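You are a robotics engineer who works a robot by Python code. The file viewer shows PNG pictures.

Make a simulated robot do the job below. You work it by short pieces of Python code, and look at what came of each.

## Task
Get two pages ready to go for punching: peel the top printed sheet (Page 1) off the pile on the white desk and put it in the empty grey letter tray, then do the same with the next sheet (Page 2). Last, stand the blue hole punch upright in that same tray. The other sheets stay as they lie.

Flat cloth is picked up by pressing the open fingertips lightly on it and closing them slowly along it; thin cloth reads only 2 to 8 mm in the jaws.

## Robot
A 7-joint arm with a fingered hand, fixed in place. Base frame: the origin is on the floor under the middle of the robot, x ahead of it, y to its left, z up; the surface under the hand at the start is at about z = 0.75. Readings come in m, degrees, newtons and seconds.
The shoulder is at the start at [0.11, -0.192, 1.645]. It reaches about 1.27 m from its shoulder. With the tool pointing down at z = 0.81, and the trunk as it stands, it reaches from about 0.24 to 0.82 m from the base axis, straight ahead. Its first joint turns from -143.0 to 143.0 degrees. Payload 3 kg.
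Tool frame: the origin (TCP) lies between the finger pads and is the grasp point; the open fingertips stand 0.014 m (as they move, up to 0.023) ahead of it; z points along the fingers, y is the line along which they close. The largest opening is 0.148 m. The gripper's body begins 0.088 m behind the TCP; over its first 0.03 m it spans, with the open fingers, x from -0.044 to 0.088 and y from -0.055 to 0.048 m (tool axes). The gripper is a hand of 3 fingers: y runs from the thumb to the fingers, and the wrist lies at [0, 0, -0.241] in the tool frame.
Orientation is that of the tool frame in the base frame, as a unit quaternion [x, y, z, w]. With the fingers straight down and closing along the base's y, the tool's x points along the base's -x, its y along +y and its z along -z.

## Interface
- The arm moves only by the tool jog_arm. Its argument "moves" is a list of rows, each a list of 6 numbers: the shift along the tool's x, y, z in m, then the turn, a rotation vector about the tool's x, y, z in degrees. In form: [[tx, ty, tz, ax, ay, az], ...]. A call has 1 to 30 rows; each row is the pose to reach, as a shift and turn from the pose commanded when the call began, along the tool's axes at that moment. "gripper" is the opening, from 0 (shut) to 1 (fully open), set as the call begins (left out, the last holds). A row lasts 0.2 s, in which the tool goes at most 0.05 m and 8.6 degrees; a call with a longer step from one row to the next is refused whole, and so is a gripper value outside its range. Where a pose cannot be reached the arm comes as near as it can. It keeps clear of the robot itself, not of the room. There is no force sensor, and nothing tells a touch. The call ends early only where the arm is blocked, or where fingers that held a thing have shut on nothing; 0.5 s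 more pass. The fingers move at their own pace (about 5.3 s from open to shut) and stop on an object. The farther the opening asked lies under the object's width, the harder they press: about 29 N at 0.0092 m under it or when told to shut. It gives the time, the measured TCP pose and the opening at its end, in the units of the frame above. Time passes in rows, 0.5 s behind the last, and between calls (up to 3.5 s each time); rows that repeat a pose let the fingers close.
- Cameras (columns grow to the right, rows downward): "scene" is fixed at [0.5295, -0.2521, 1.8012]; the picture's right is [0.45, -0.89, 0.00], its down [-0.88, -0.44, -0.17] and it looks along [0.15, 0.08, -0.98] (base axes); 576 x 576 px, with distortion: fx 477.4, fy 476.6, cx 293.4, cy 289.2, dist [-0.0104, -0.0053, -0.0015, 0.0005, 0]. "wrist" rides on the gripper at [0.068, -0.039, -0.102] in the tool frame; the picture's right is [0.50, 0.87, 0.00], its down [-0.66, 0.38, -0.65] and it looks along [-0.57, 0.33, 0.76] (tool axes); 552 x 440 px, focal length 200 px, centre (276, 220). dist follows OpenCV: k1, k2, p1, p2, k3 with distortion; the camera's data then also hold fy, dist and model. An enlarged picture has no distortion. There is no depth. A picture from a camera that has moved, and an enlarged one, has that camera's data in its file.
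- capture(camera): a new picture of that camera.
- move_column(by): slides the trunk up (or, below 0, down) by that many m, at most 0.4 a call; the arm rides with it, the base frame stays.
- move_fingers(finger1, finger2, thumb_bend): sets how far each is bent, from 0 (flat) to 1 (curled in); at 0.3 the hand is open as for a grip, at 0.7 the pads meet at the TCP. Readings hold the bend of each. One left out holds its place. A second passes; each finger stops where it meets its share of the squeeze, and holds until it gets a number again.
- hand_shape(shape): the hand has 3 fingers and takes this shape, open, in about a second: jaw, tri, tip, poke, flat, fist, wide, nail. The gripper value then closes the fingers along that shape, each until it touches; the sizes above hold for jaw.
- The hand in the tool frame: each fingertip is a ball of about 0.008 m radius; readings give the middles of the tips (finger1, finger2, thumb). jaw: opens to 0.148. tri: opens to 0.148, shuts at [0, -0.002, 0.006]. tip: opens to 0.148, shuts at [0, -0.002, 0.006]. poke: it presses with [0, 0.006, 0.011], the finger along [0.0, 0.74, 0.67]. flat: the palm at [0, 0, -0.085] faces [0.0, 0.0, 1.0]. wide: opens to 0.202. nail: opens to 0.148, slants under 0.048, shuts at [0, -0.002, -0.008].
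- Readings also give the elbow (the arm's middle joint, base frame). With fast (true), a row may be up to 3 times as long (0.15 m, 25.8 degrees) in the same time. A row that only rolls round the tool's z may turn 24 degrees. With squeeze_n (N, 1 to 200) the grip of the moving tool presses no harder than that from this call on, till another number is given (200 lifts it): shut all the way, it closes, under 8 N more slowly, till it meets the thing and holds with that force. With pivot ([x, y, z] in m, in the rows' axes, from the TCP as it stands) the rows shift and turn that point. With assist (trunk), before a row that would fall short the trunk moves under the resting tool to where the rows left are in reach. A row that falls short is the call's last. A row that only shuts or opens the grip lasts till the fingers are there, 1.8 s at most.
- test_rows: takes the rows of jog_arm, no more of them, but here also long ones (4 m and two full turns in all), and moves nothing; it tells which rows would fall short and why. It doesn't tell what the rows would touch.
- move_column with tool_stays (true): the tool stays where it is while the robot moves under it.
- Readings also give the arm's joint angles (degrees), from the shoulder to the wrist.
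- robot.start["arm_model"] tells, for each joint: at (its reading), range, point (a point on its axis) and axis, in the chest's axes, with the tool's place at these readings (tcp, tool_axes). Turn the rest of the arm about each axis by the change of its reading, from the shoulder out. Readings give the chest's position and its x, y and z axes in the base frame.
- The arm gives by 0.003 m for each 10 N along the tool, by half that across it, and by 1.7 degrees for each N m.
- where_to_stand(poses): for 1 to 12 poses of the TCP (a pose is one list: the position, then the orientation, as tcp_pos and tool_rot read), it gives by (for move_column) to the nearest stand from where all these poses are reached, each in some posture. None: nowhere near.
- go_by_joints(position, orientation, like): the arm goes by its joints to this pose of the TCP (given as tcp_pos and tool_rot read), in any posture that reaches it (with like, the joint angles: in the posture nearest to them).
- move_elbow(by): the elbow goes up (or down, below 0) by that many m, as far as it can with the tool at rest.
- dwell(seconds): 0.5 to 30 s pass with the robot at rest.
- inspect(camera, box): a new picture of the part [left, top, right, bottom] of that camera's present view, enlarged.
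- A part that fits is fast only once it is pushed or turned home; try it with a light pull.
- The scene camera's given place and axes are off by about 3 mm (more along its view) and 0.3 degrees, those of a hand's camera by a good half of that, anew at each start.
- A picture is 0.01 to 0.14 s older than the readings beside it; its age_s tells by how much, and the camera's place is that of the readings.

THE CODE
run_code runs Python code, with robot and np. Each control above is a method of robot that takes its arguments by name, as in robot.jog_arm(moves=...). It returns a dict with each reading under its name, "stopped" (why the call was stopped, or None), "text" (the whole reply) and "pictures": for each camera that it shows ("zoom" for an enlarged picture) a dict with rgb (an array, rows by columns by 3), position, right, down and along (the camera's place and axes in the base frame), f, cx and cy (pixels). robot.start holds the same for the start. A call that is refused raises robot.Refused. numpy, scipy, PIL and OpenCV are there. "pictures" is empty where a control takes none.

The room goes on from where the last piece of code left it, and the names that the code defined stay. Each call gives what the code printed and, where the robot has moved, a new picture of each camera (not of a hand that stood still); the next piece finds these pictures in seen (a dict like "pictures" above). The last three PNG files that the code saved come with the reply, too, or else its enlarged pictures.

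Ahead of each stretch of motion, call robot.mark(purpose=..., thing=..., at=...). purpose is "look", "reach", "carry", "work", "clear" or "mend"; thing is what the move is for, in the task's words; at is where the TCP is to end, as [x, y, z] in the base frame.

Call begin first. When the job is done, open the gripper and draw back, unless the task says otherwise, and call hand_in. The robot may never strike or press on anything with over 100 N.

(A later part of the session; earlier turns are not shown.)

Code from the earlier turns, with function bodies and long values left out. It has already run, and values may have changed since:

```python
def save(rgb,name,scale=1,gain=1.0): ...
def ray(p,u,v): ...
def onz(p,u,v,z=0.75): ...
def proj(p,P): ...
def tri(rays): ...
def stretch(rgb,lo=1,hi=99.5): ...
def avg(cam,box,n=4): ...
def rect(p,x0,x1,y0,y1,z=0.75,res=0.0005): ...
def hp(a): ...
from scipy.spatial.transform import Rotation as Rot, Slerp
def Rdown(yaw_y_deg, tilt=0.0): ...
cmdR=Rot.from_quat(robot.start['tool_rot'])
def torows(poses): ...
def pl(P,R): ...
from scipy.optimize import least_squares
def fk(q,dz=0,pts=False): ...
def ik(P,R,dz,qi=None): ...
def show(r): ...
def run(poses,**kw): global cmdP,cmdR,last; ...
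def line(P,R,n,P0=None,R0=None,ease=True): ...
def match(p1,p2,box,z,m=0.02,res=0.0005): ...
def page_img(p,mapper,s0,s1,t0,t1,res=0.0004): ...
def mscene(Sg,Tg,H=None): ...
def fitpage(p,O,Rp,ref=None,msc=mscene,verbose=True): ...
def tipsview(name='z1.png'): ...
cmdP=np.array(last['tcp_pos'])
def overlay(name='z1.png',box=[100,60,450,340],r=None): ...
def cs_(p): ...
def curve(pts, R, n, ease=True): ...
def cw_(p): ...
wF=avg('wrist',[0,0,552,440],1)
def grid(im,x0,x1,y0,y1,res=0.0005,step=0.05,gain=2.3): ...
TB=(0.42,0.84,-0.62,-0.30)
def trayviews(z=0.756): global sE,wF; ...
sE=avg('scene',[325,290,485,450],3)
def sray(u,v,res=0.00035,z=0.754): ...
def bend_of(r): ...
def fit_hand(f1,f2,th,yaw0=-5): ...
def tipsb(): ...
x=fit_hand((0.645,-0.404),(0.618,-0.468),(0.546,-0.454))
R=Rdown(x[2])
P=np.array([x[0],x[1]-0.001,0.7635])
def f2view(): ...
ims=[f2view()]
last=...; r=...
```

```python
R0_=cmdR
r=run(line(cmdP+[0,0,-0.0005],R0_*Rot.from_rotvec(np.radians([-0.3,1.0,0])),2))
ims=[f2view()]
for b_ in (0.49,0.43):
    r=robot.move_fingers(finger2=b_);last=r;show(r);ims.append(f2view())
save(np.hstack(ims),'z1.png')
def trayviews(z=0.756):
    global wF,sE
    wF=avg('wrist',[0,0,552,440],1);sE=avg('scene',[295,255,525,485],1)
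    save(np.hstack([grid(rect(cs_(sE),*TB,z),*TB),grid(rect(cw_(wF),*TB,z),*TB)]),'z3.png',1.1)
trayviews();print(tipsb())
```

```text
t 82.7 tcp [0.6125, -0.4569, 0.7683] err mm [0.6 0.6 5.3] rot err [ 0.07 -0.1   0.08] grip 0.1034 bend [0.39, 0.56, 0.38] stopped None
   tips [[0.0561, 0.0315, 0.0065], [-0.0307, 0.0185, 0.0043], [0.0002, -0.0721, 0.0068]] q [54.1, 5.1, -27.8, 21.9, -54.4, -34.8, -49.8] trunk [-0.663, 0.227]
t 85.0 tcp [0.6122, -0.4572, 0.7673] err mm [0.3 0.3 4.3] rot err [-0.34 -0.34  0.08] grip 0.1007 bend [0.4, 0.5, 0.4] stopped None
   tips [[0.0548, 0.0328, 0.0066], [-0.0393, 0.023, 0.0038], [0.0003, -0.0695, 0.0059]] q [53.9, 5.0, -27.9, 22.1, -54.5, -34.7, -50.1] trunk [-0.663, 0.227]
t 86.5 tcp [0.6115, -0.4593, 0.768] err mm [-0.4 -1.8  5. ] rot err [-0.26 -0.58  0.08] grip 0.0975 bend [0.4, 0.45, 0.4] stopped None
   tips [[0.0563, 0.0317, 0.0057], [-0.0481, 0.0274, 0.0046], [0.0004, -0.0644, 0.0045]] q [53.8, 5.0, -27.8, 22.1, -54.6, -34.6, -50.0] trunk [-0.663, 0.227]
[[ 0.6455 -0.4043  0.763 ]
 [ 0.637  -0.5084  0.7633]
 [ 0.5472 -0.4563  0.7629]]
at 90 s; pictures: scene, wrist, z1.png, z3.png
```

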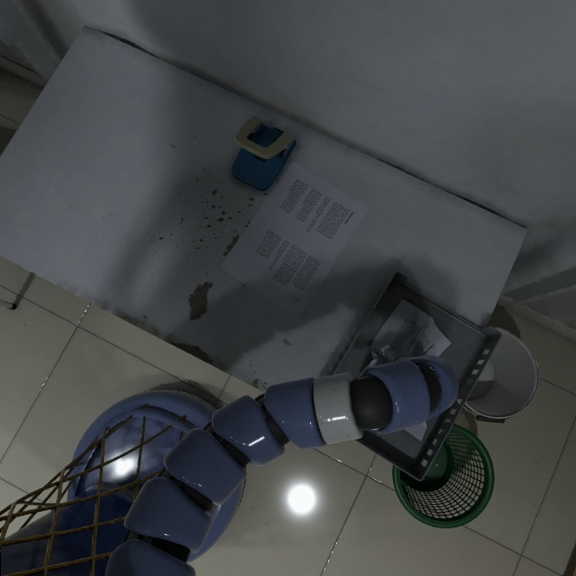

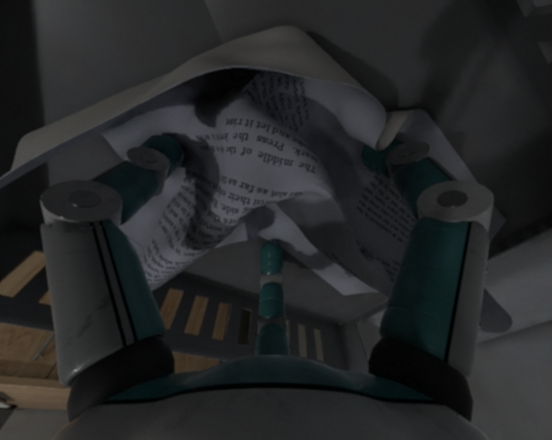

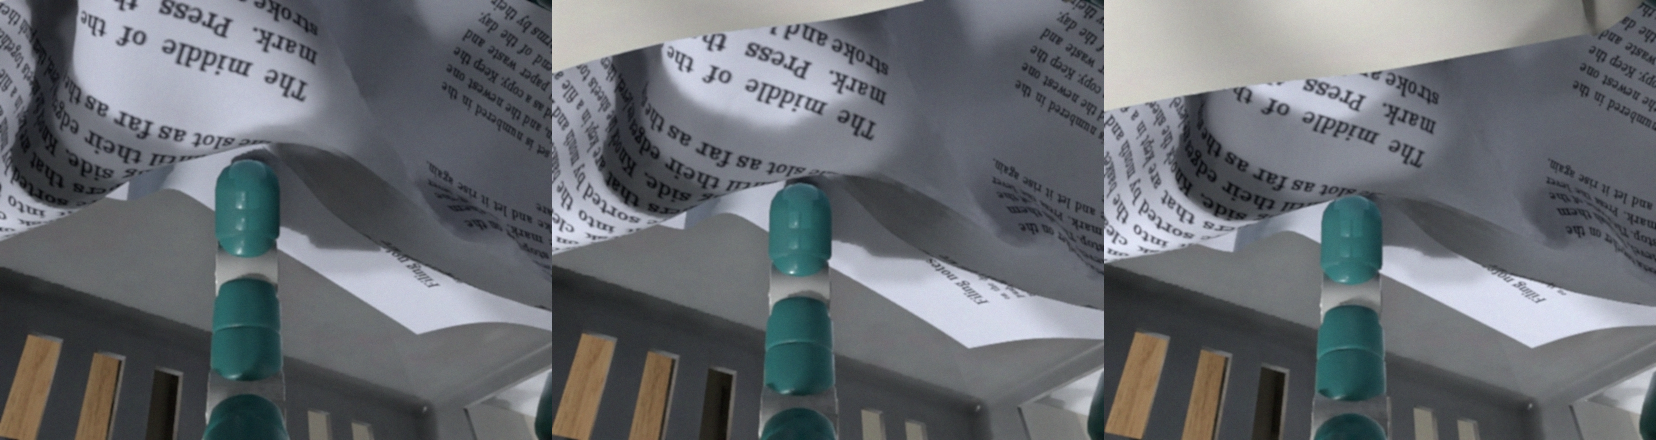

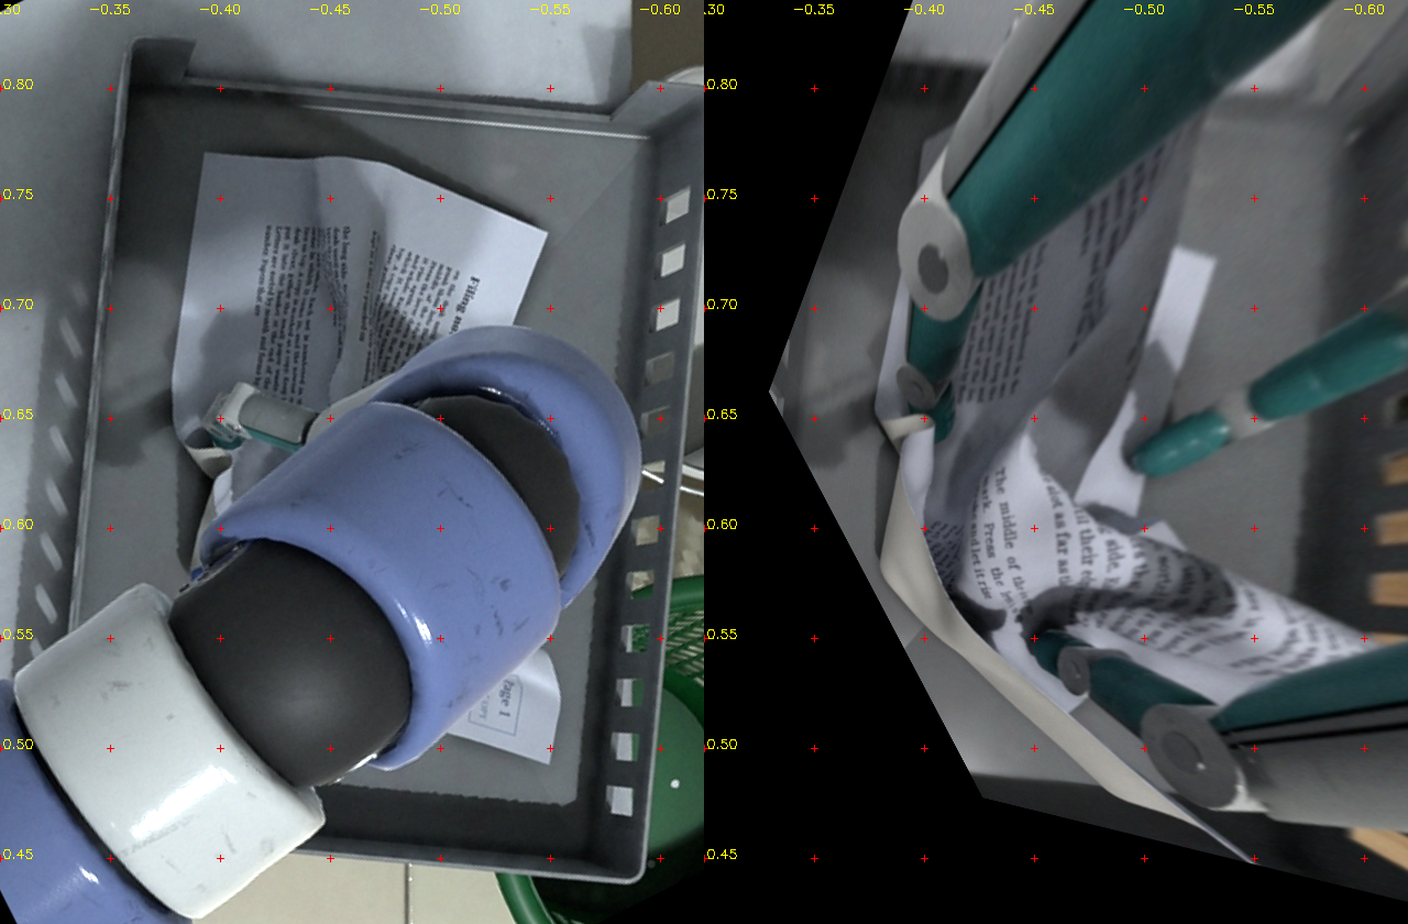

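```python
x=fit_hand((0.685,-0.447),(0.55,-0.49),(0.595,-0.418),yaw0=-67);print(x)
robot.mark(purpose='mend',thing='top printed sheet (Page 1)',at=[float(x[0]),float(x[1]),0.78])
path=line([0.612,-0.457,0.85],Rdown(-2),5)
path+=line([x[0],x[1],0.865],Rdown(x[2]),10,P0=path[-1][0],R0=path[-1][1])
r=run(path)
wV1=avg('wrist',[140,40,460,295],1);save(wV1['rgb'],'z1.png',2,2.5);trayviews(0.815)
```

```text
[  0.5998  -0.4314 -70.3618   0.0866   0.0769   0.0142]
t 94.4 tcp [0.5994, -0.431, 0.8644] err mm [-0.4  0.4 -0.6] rot err [ 0.25 -0.07 -0.06] grip 0.0984 bend [0.4, 0.43, 0.39] stopped None
   tips [[0.055, 0.0316, 0.0058], [-0.0499, 0.029, 0.0057], [0.0, -0.0669, 0.006]] q [42.3, 6.1, -30.8, 26.7, -67.7, -38.5, 11.5] trunk [-0.663, 0.227]
at 94 s; pictures: scene, wrist, z1.png, z3.png
```

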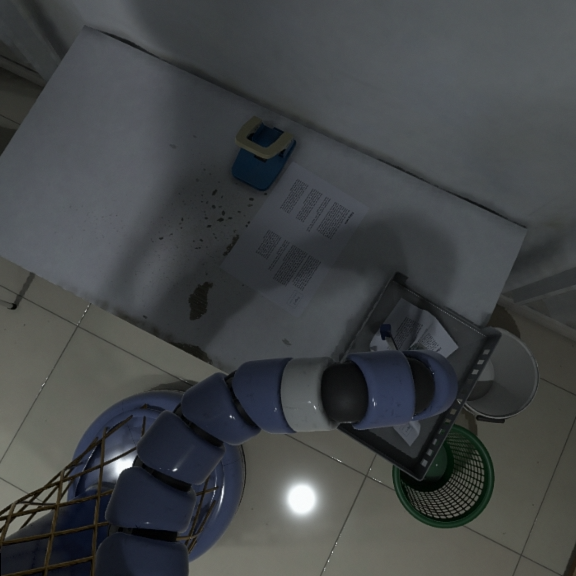

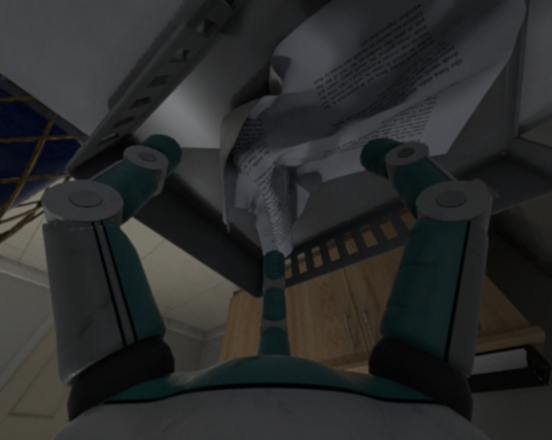

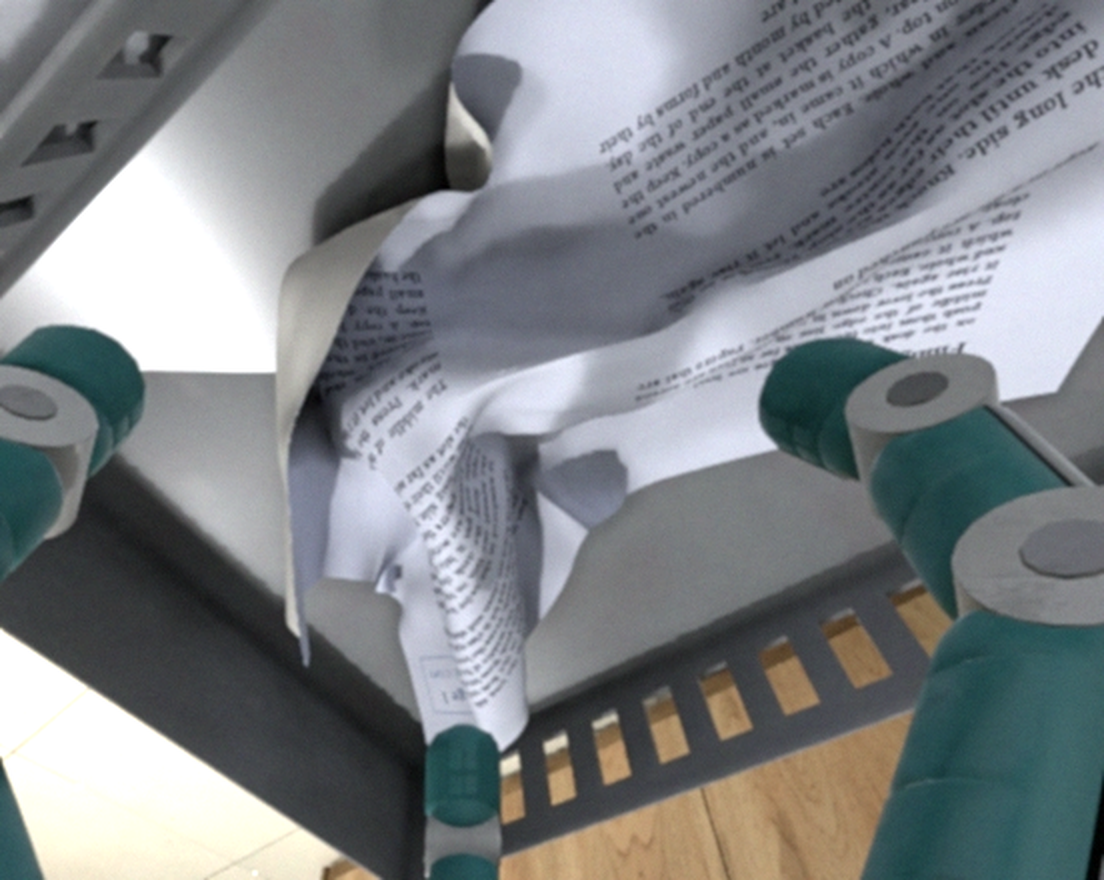

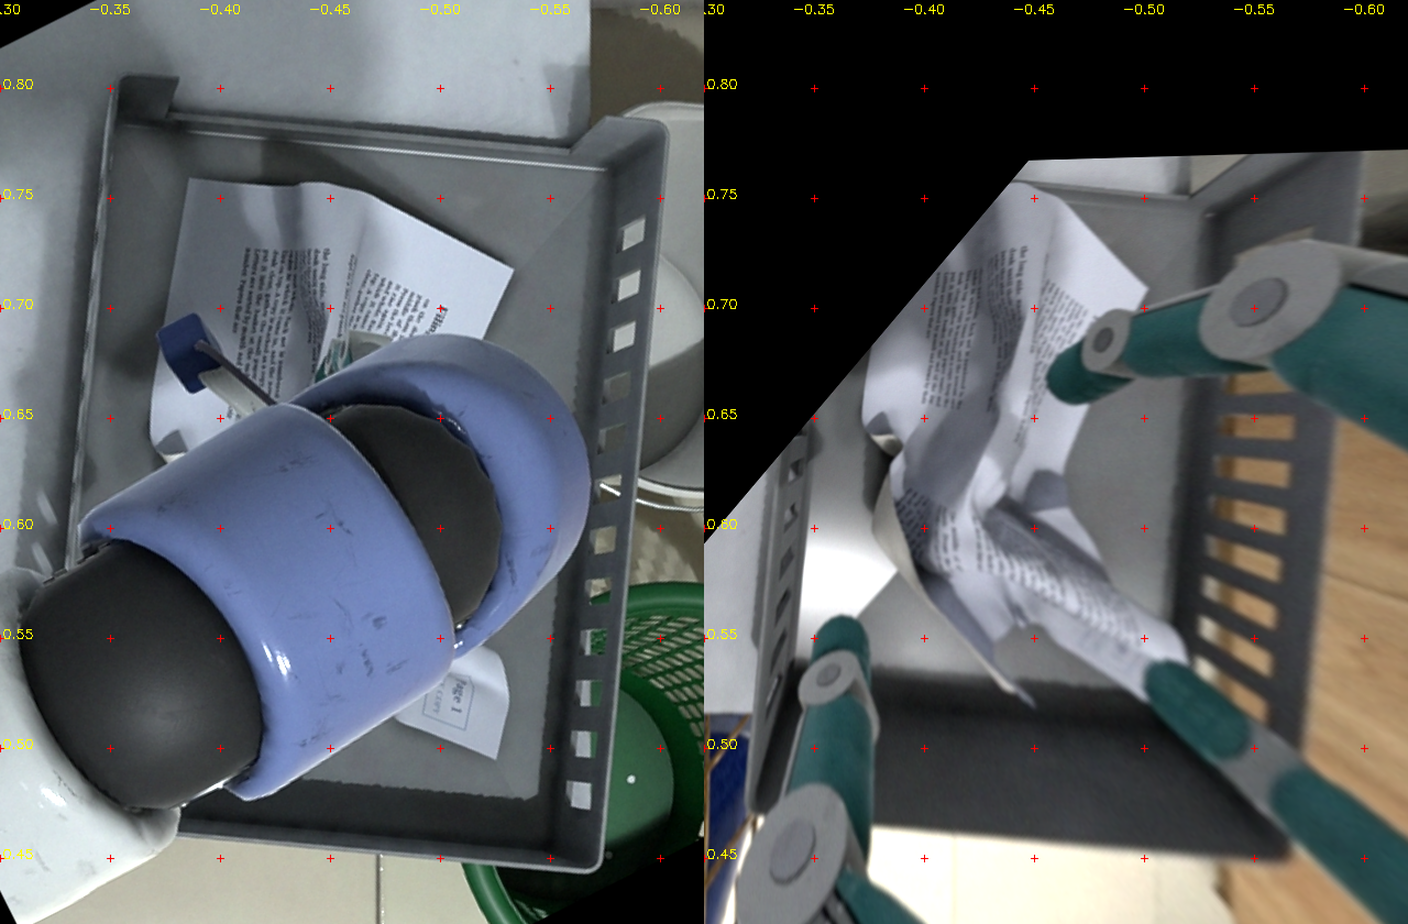

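```python
r=robot.move_fingers(thumb_bend=0.66);last=r;show(r)
def wv(): return np.clip(robot.capture(camera='wrist')['pictures']['wrist']['rgb']*2.5,0,255)
ims=[]
r=run(line([0.602,-0.432,0.815],cmdR,6));ims.append(wv())
r=run(line([0.602,-0.432,0.797],cmdR,4));ims.append(wv())
save(np.hstack(ims),'z1.png',1.5);trayviews(0.77);print(tipsb())
```

```text
t 95.5 tcp [0.5994, -0.4307, 0.8646] err mm [-0.4  0.7 -0.4] rot err [ 0.25 -0.07 -0.06] grip 0.0576 bend [0.4, 0.43, 0.66] stopped None
   tips [[0.055, 0.0316, 0.0058], [-0.0499, 0.029, 0.0057], [-0.0008, -0.0159, 0.0062]] q [42.3, 6.1, -30.7, 26.7, -67.7, -38.6, 11.5] trunk [-0.663, 0.227]
t 97.2 tcp [0.6018, -0.4317, 0.8163] err mm [-0.2  0.3  1.3] rot err [ 0.25 -0.07 -0.06] grip 0.0577 bend [0.4, 0.43, 0.66] stopped None
   tips [[0.055, 0.0316, 0.0058], [-0.0499, 0.029, 0.0057], [0.0002, -0.0151, 0.0057]] q [46.6, 4.9, -30.2, 25.0, -63.1, -36.5, 14.5] trunk [-0.663, 0.227]
t 98.9 tcp [0.6022, -0.4312, 0.7977] err mm [0.2 0.8 0.7] rot err [ 0.13 -0.09 -0.28] grip 0.0574 bend [0.4, 0.43, 0.66] stopped None
   tips [[0.055, 0.0316, 0.0058], [-0.0499, 0.029, 0.0057], [0.0002, -0.0151, 0.0057]] q [48.1, 4.6, -29.9, 24.3, -61.5, -35.8, 15.6] trunk [-0.663, 0.227]
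[[ 0.6647 -0.4422  0.7917]
 [ 0.5652 -0.4755  0.792 ]
 [ 0.5972 -0.4169  0.792 ]]
at 99 s; pictures: scene, wrist, z1.png, z3.png
```

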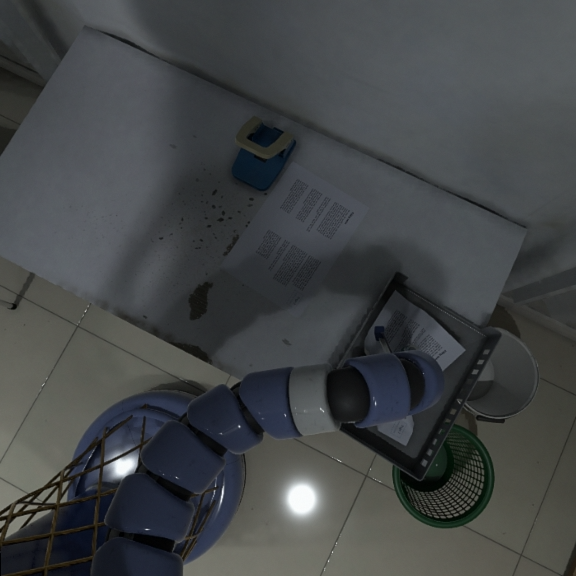

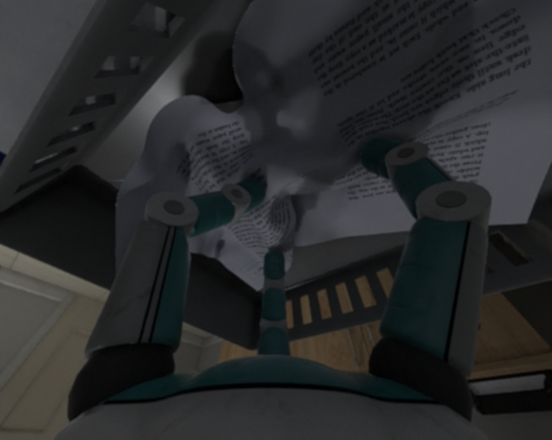

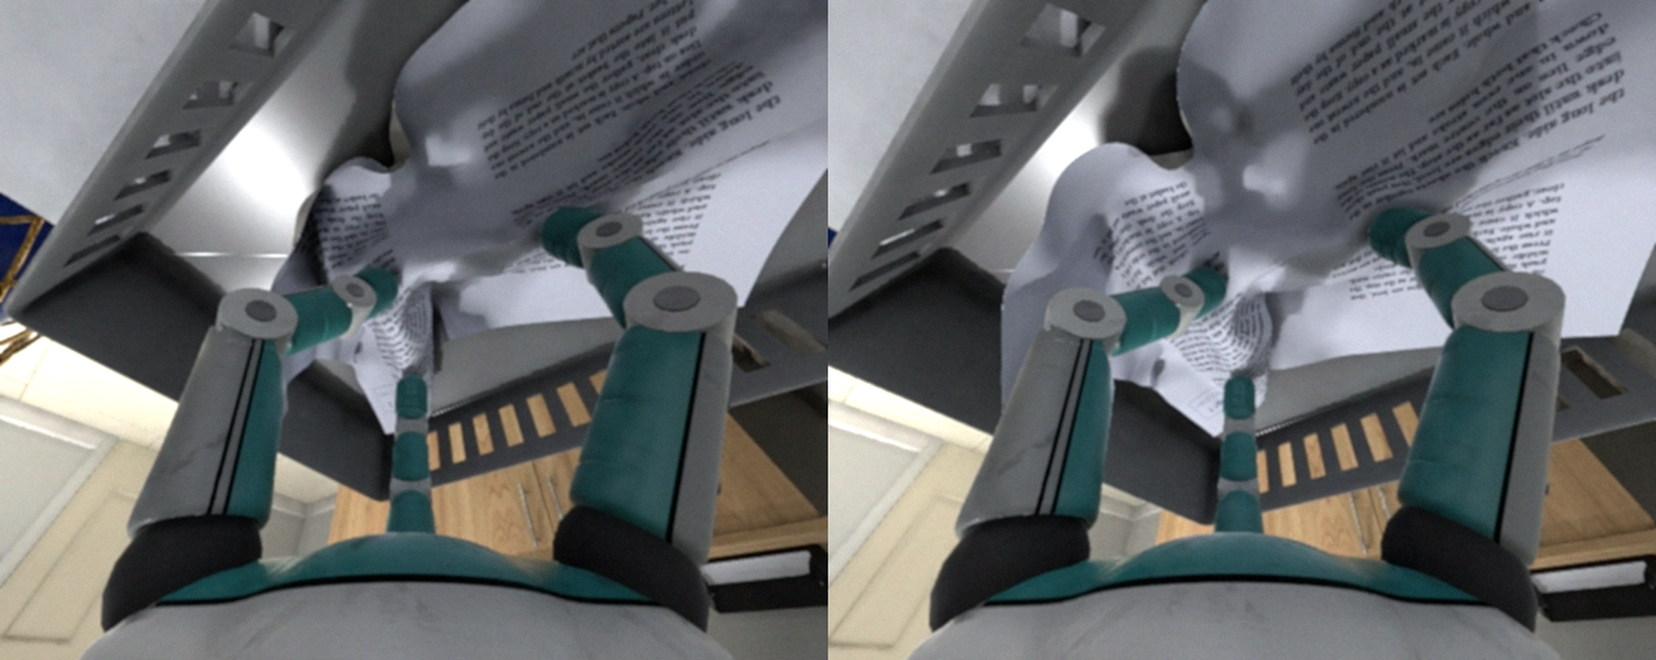

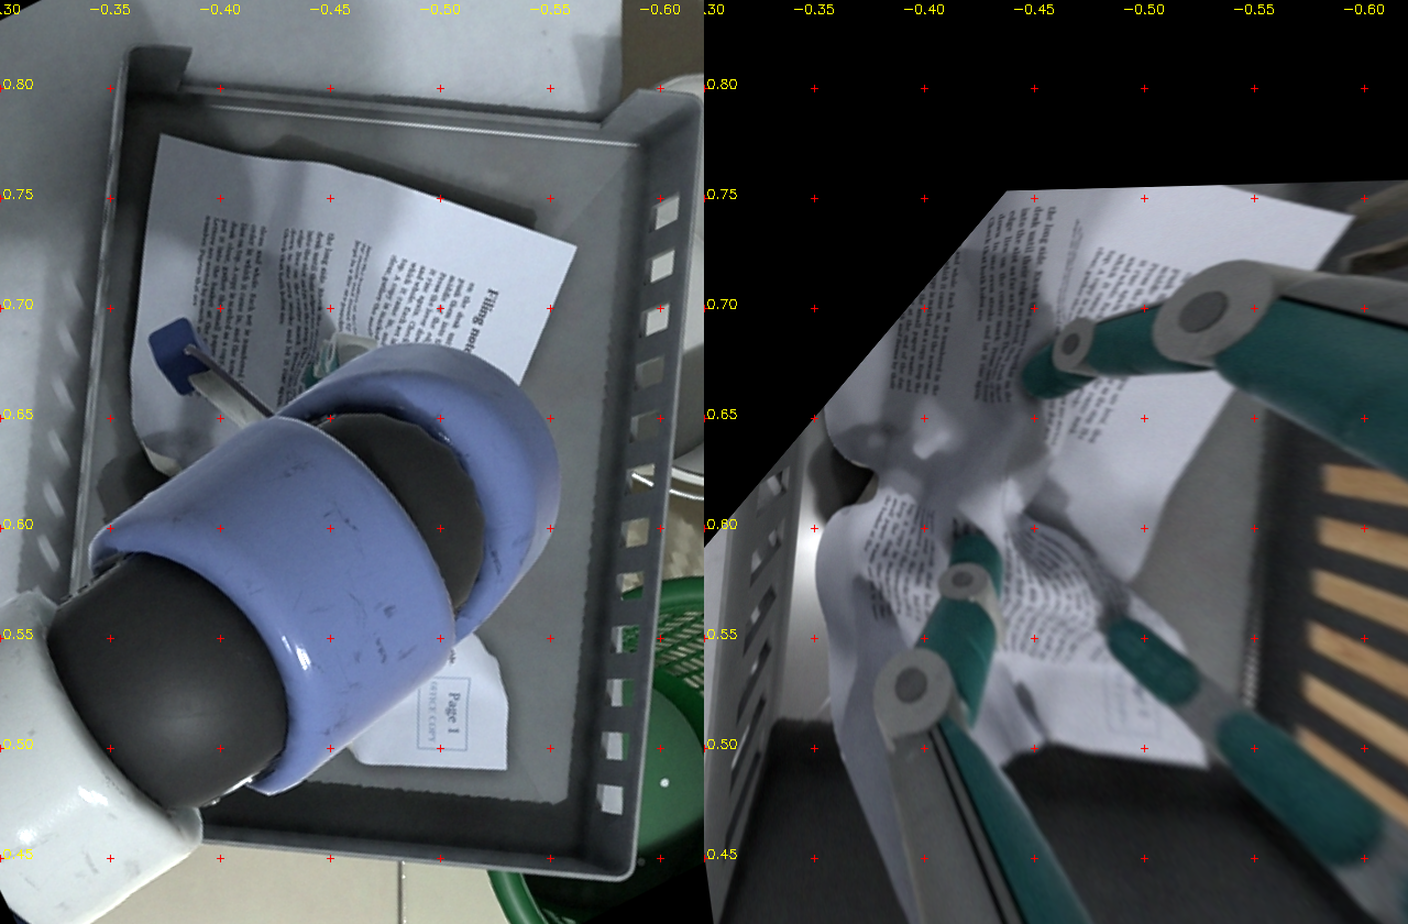

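```python
R=Rdown(-70.4+10);th=np.array([0.603,-0.459,0]);P=th-R.apply([0,-0.015,0]);P[2]=0.782
ims=[]
r=run(line(P,R,6));ims.append(wv())
P[2]=0.7685
r=run(line(P,R,4));ims.append(wv())
save(np.hstack(ims),'z1.png',1.5);trayviews(0.758);print(tipsb())
```

```text
t 101.1 tcp [0.6102, -0.4705, 0.7823] err mm [-0.2  1.5  0.3] rot err [ 0.39 -0.13  0.28] grip 0.057 bend [0.4, 0.43, 0.66] stopped None
   tips [[0.055, 0.0316, 0.0058], [-0.0501, 0.0282, 0.005], [-0.0001, -0.014, 0.0063]] q [53.6, 5.6, -27.7, 22.4, -55.4, -35.5, 7.5] trunk [-0.663, 0.227]
t 102.9 tcp [0.6104, -0.4709, 0.7695] err mm [-0.   1.1  1. ] rot err [ 0.25 -0.05  0.28] grip 0.0566 bend [0.4, 0.43, 0.66] stopped None
   tips [[0.055, 0.0316, 0.0058], [-0.0512, 0.0282, 0.0061], [-0.0001, -0.014, 0.0063]] q [54.5, 5.4, -27.4, 21.9, -54.4, -34.9, 8.2] trunk [-0.663, 0.227]
[[ 0.6738 -0.4715  0.7635]
 [ 0.5796 -0.5205  0.7633]
 [ 0.6034 -0.4587  0.7633]]
at 103 s; pictures: scene, wrist, z1.png, z3.png
```

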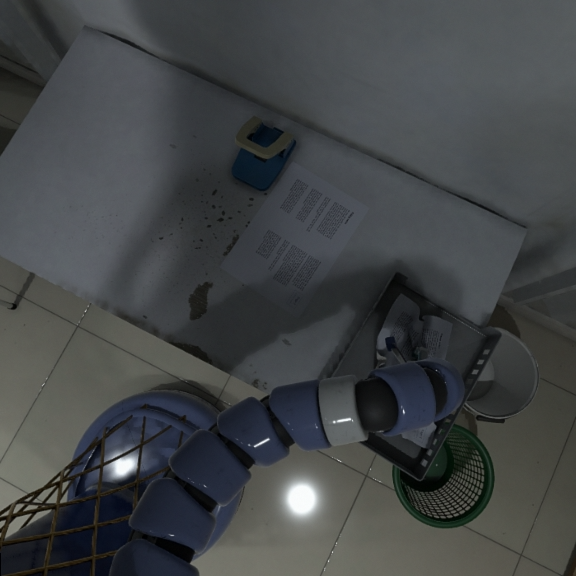

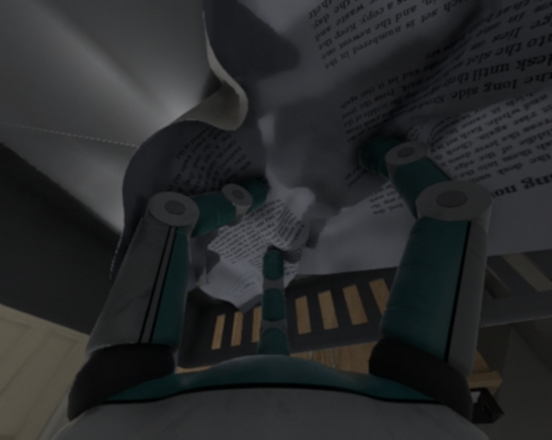

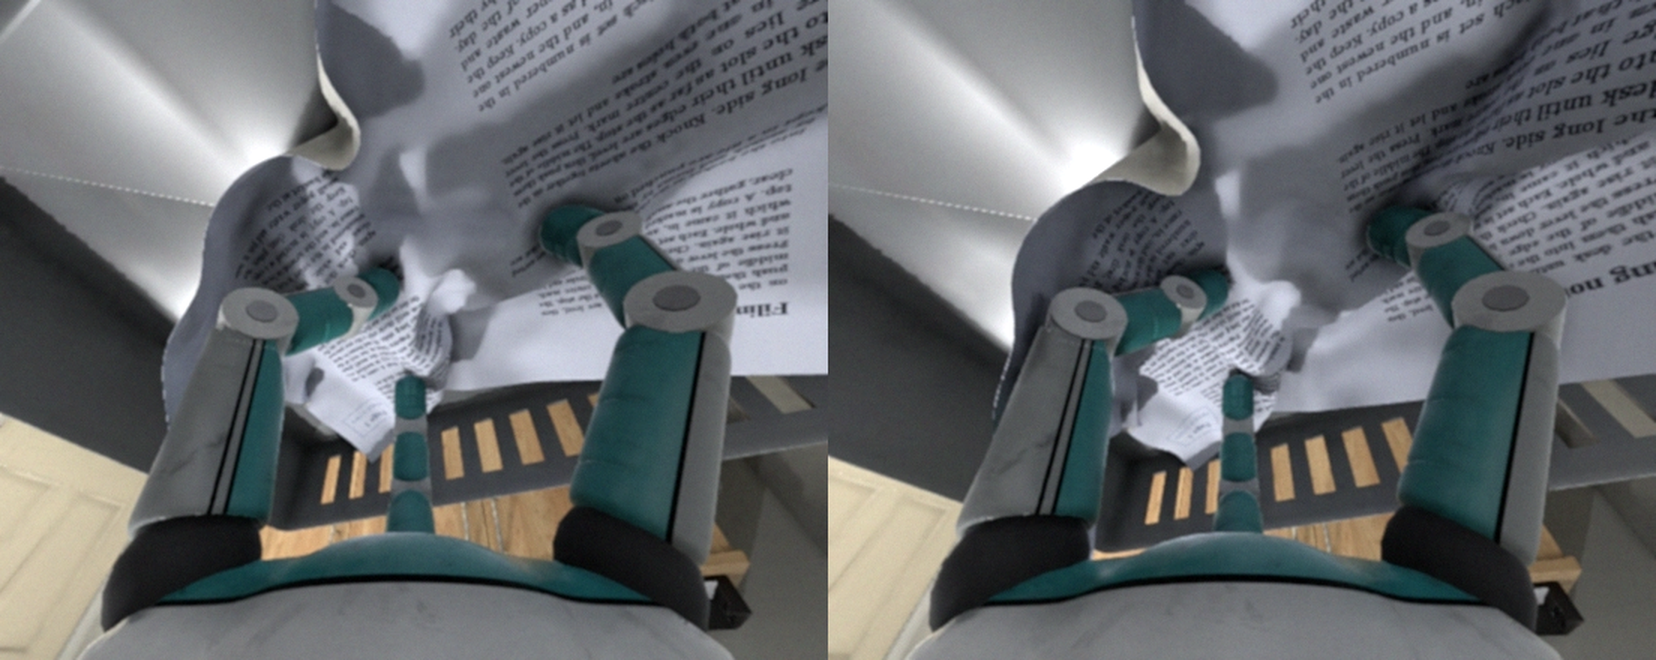

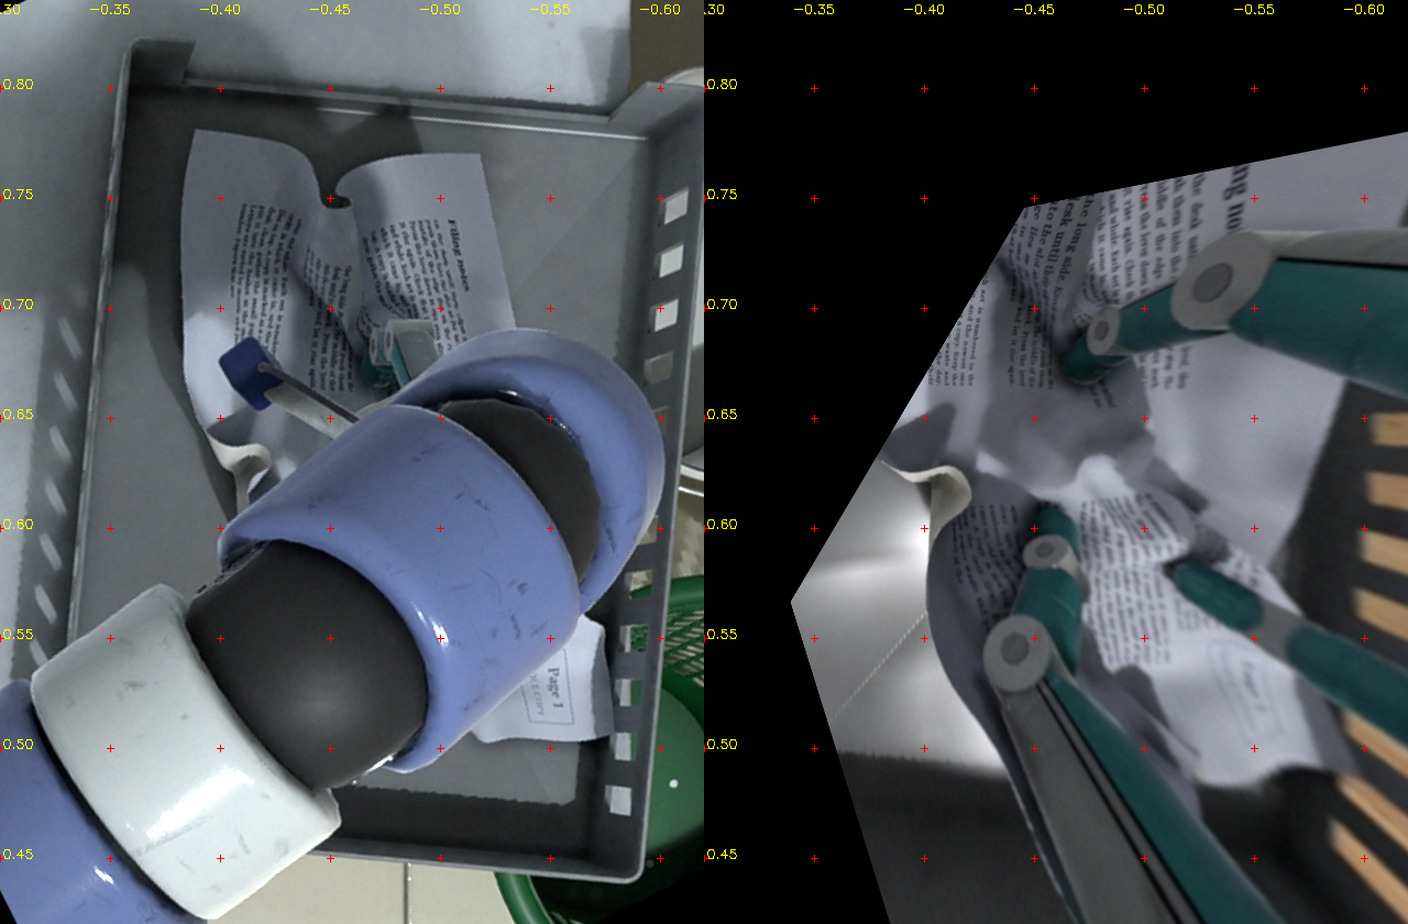

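```python
ims=[]
r=robot.move_fingers(thumb_bend=0.48);last=r;show(r);ims.append(wv())
r=robot.move_fingers(thumb_bend=0.3,finger1=0.3);last=r;show(r);ims.append(wv())
save(np.hstack(ims),'z1.png',1.5);trayviews(0.758);print(tipsb())
```

```text
t 104.0 tcp [0.6098, -0.4698, 0.7694] err mm [-0.6  2.2  0.9] rot err [ 0.36 -0.02  0.28] grip 0.0767 bend [0.4, 0.43, 0.5] stopped None
   tips [[0.0553, 0.0298, 0.0062], [-0.0511, 0.0274, 0.0054], [-0.0007, -0.0436, 0.0051]] q [54.6, 5.4, -27.4, 21.9, -54.3, -34.9, 8.3] trunk [-0.663, 0.227]
t 106.5 tcp [0.6112, -0.4715, 0.7705] err mm [0.8 0.5 2. ] rot err [ 0.05  0.25 -0.17] grip 0.0852 bend [0.39, 0.43, 0.42] stopped None
   tips [[0.0575, 0.0291, 0.0094], [-0.0504, 0.0268, 0.0063], [0.0001, -0.0525, 0.0086]] q [54.6, 5.4, -27.5, 21.9, -54.1, -35.0, 7.7] trunk [-0.663, 0.227]
[[ 0.6756 -0.4682  0.7613]
 [ 0.5808 -0.5198  0.764 ]
 [ 0.5853 -0.4259  0.7619]]
at 109 s; pictures: scene, wrist, z1.png, z3.png
```

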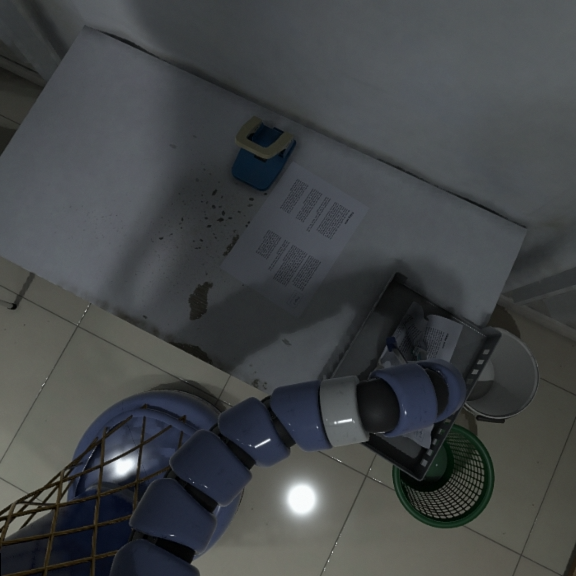

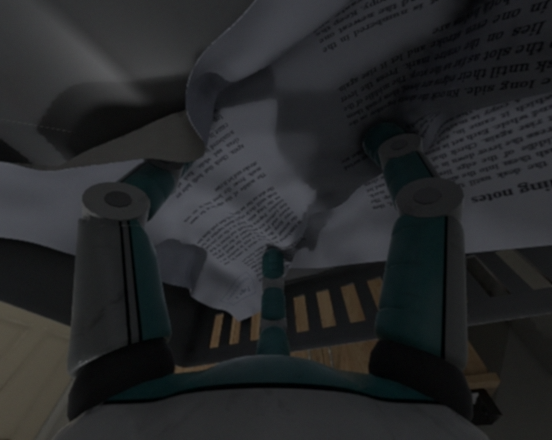

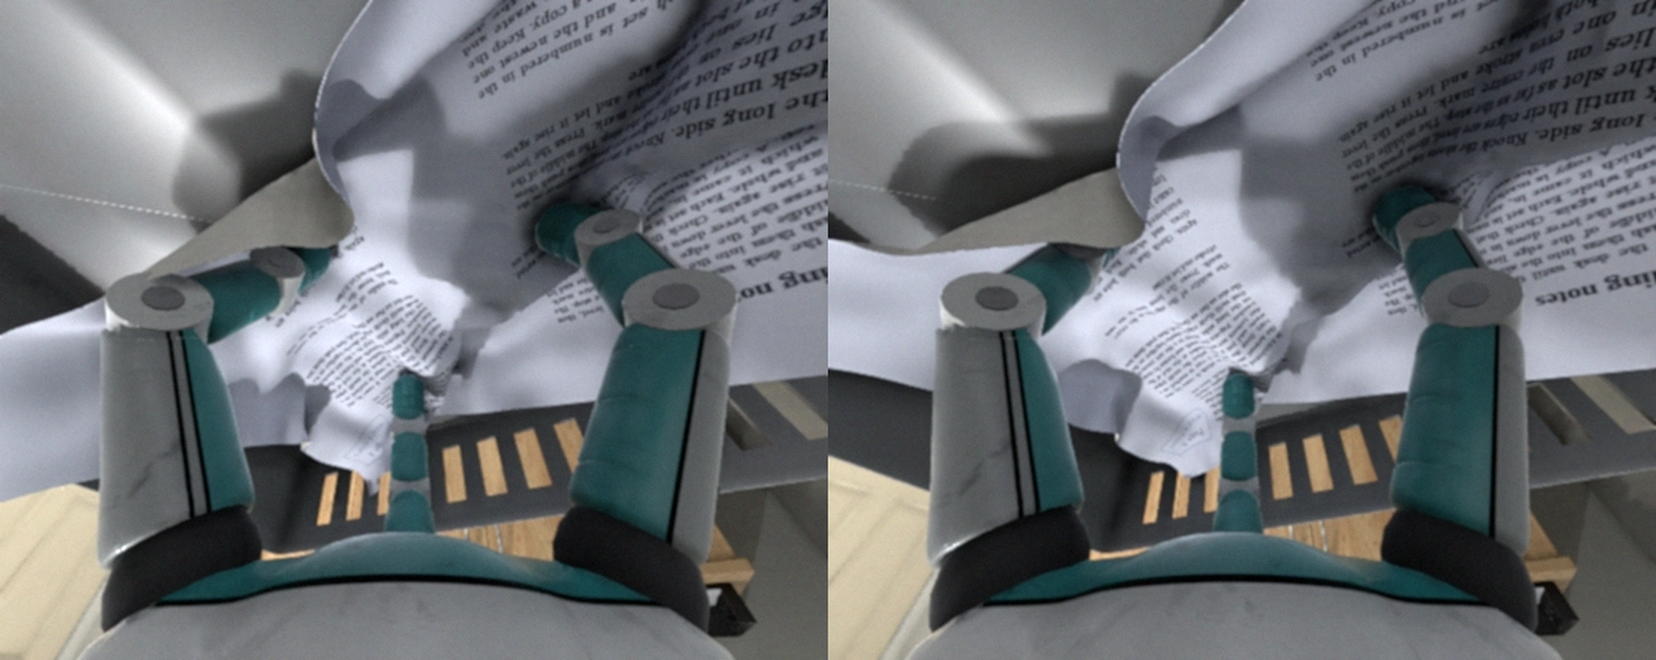

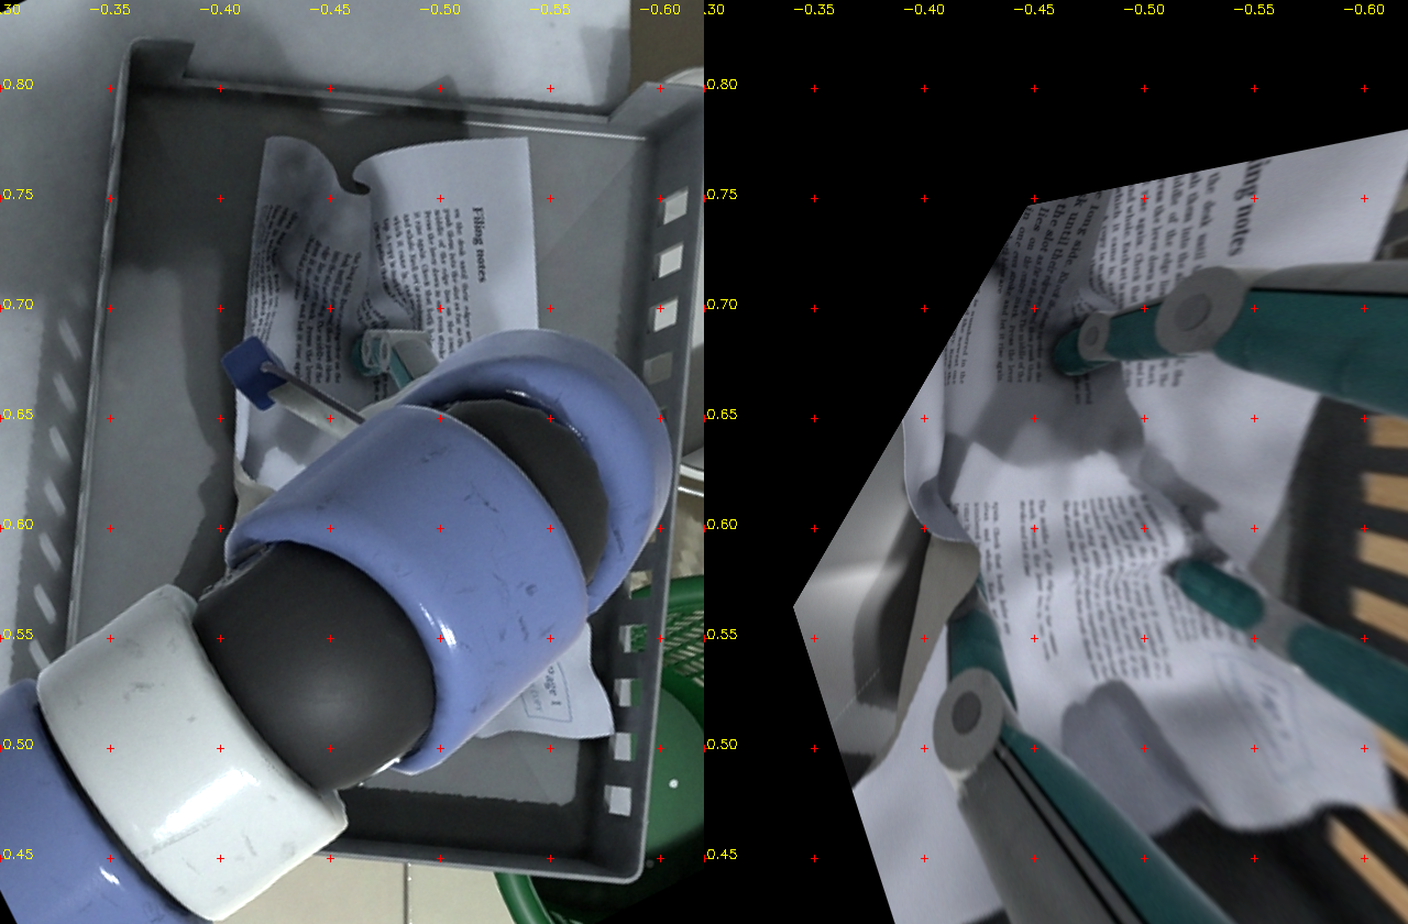

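```python
ims=[]
r=robot.move_fingers(thumb_bend=0.52,finger1=0.42,finger2=0.44);last=r;show(r);ims.append(wv())
r=run(line([0.606,-0.462,0.85],cmdR,8));ims.append(wv())
save(np.hstack(ims),'z1.png',1.5);trayviews(0.77);print(tipsb())
```

```text
t 110.4 tcp [0.6101, -0.4701, 0.7688] err mm [-0.3  1.9  0.3] rot err [ 0.06 -0.22 -0.31] grip 0.0766 bend [0.41, 0.44, 0.51] stopped None
   tips [[0.0526, 0.0311, 0.0057], [-0.0492, 0.0293, 0.0067], [-0.0001, -0.0432, 0.0055]] q [54.4, 5.4, -27.4, 21.8, -54.3, -34.9, 8.0] trunk [-0.663, 0.227]
t 113.5 tcp [0.6055, -0.4624, 0.8486] err mm [-0.5 -0.4 -1.4] rot err [ 0.14 -0.08 -0.31] grip 0.0733 bend [0.42, 0.44, 0.52] stopped None
   tips [[0.0521, 0.03, 0.0067], [-0.0477, 0.0281, 0.0059], [0.0005, -0.0418, 0.0065]] q [46.4, 6.5, -28.6, 25.4, -61.6, -38.5, 2.8] trunk [-0.663, 0.227]
[[ 0.6656 -0.4624  0.8418]
 [ 0.5781 -0.5105  0.8427]
 [ 0.5851 -0.4259  0.8422]]
at 114 s; pictures: scene, wrist, z1.png, z3.png
```

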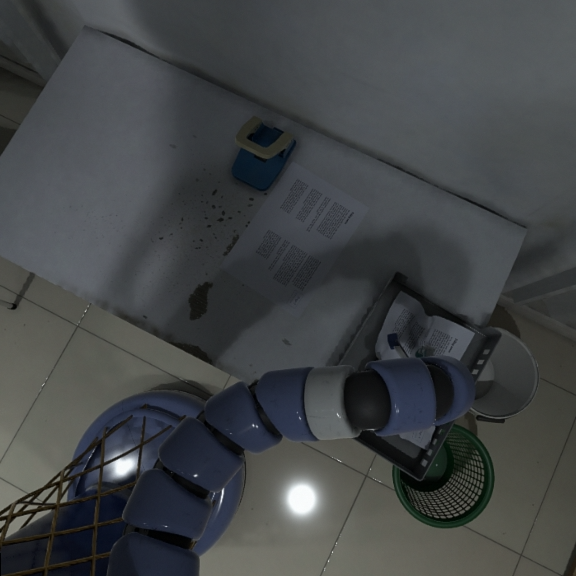

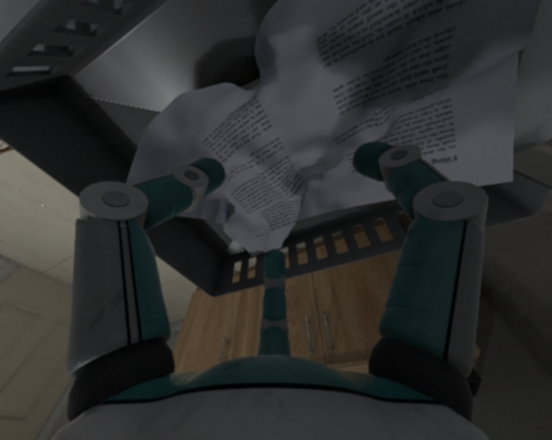

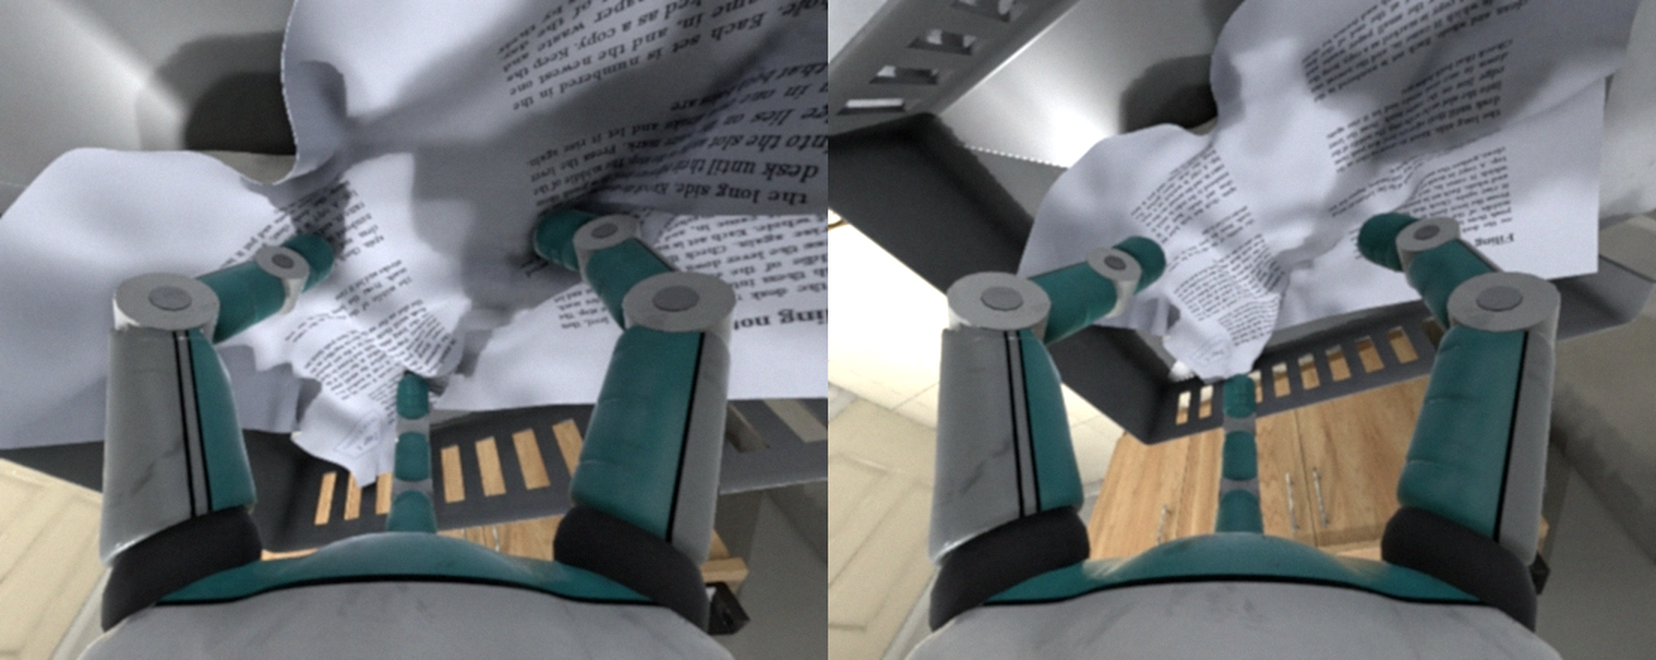

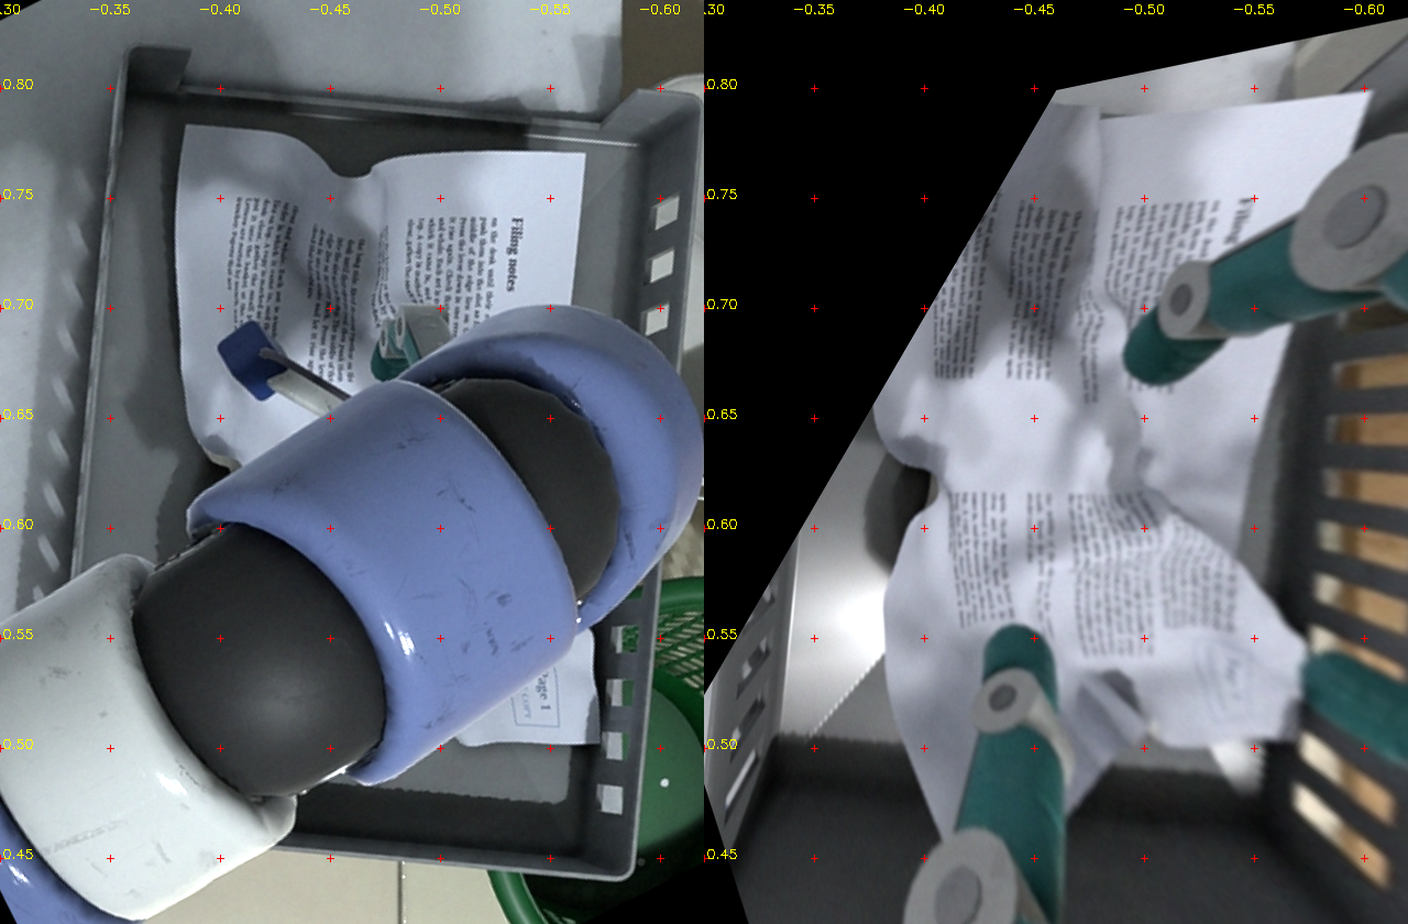

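```python
wV1=avg('wrist',[100,30,420,285],1)
robot.mark(purpose='mend',thing='top printed sheet (Page 1)',at=[0.573,-0.43,0.775])
r=robot.move_fingers(thumb_bend=0.44,finger1=0.41,finger2=0.3);last=r
r=run(line([0.573,-0.44,0.85],Rdown(-30),6))
wV2=avg('wrist',[130,0,450,255],1)
save(wV1['rgb'],'z1.png',2,2.3);save(wV2['rgb'],'z2.png',2,2.3);trayviews(0.79);print(tipsb())
```

```text
t 116.7 tcp [0.5721, -0.4396, 0.8486] err mm [-0.9  0.4 -1.4] rot err [ 0.04  0.16 -0.  ] grip 0.0865 bend [0.41, 0.29, 0.41] stopped None
   tips [[0.0534, 0.0304, 0.0063], [-0.0708, 0.0412, 0.0062], [0.0005, -0.0555, 0.0061]] q [42.2, 5.1, -29.9, 27.8, -66.9, -38.3, -32.3] trunk [-0.663, 0.227]
[[ 0.6251 -0.4085  0.8424]
 [ 0.5724 -0.5215  0.8422]
 [ 0.5243 -0.4114  0.8425]]
at 117 s; pictures: scene, wrist, z1.png, z2.png, z3.png
```

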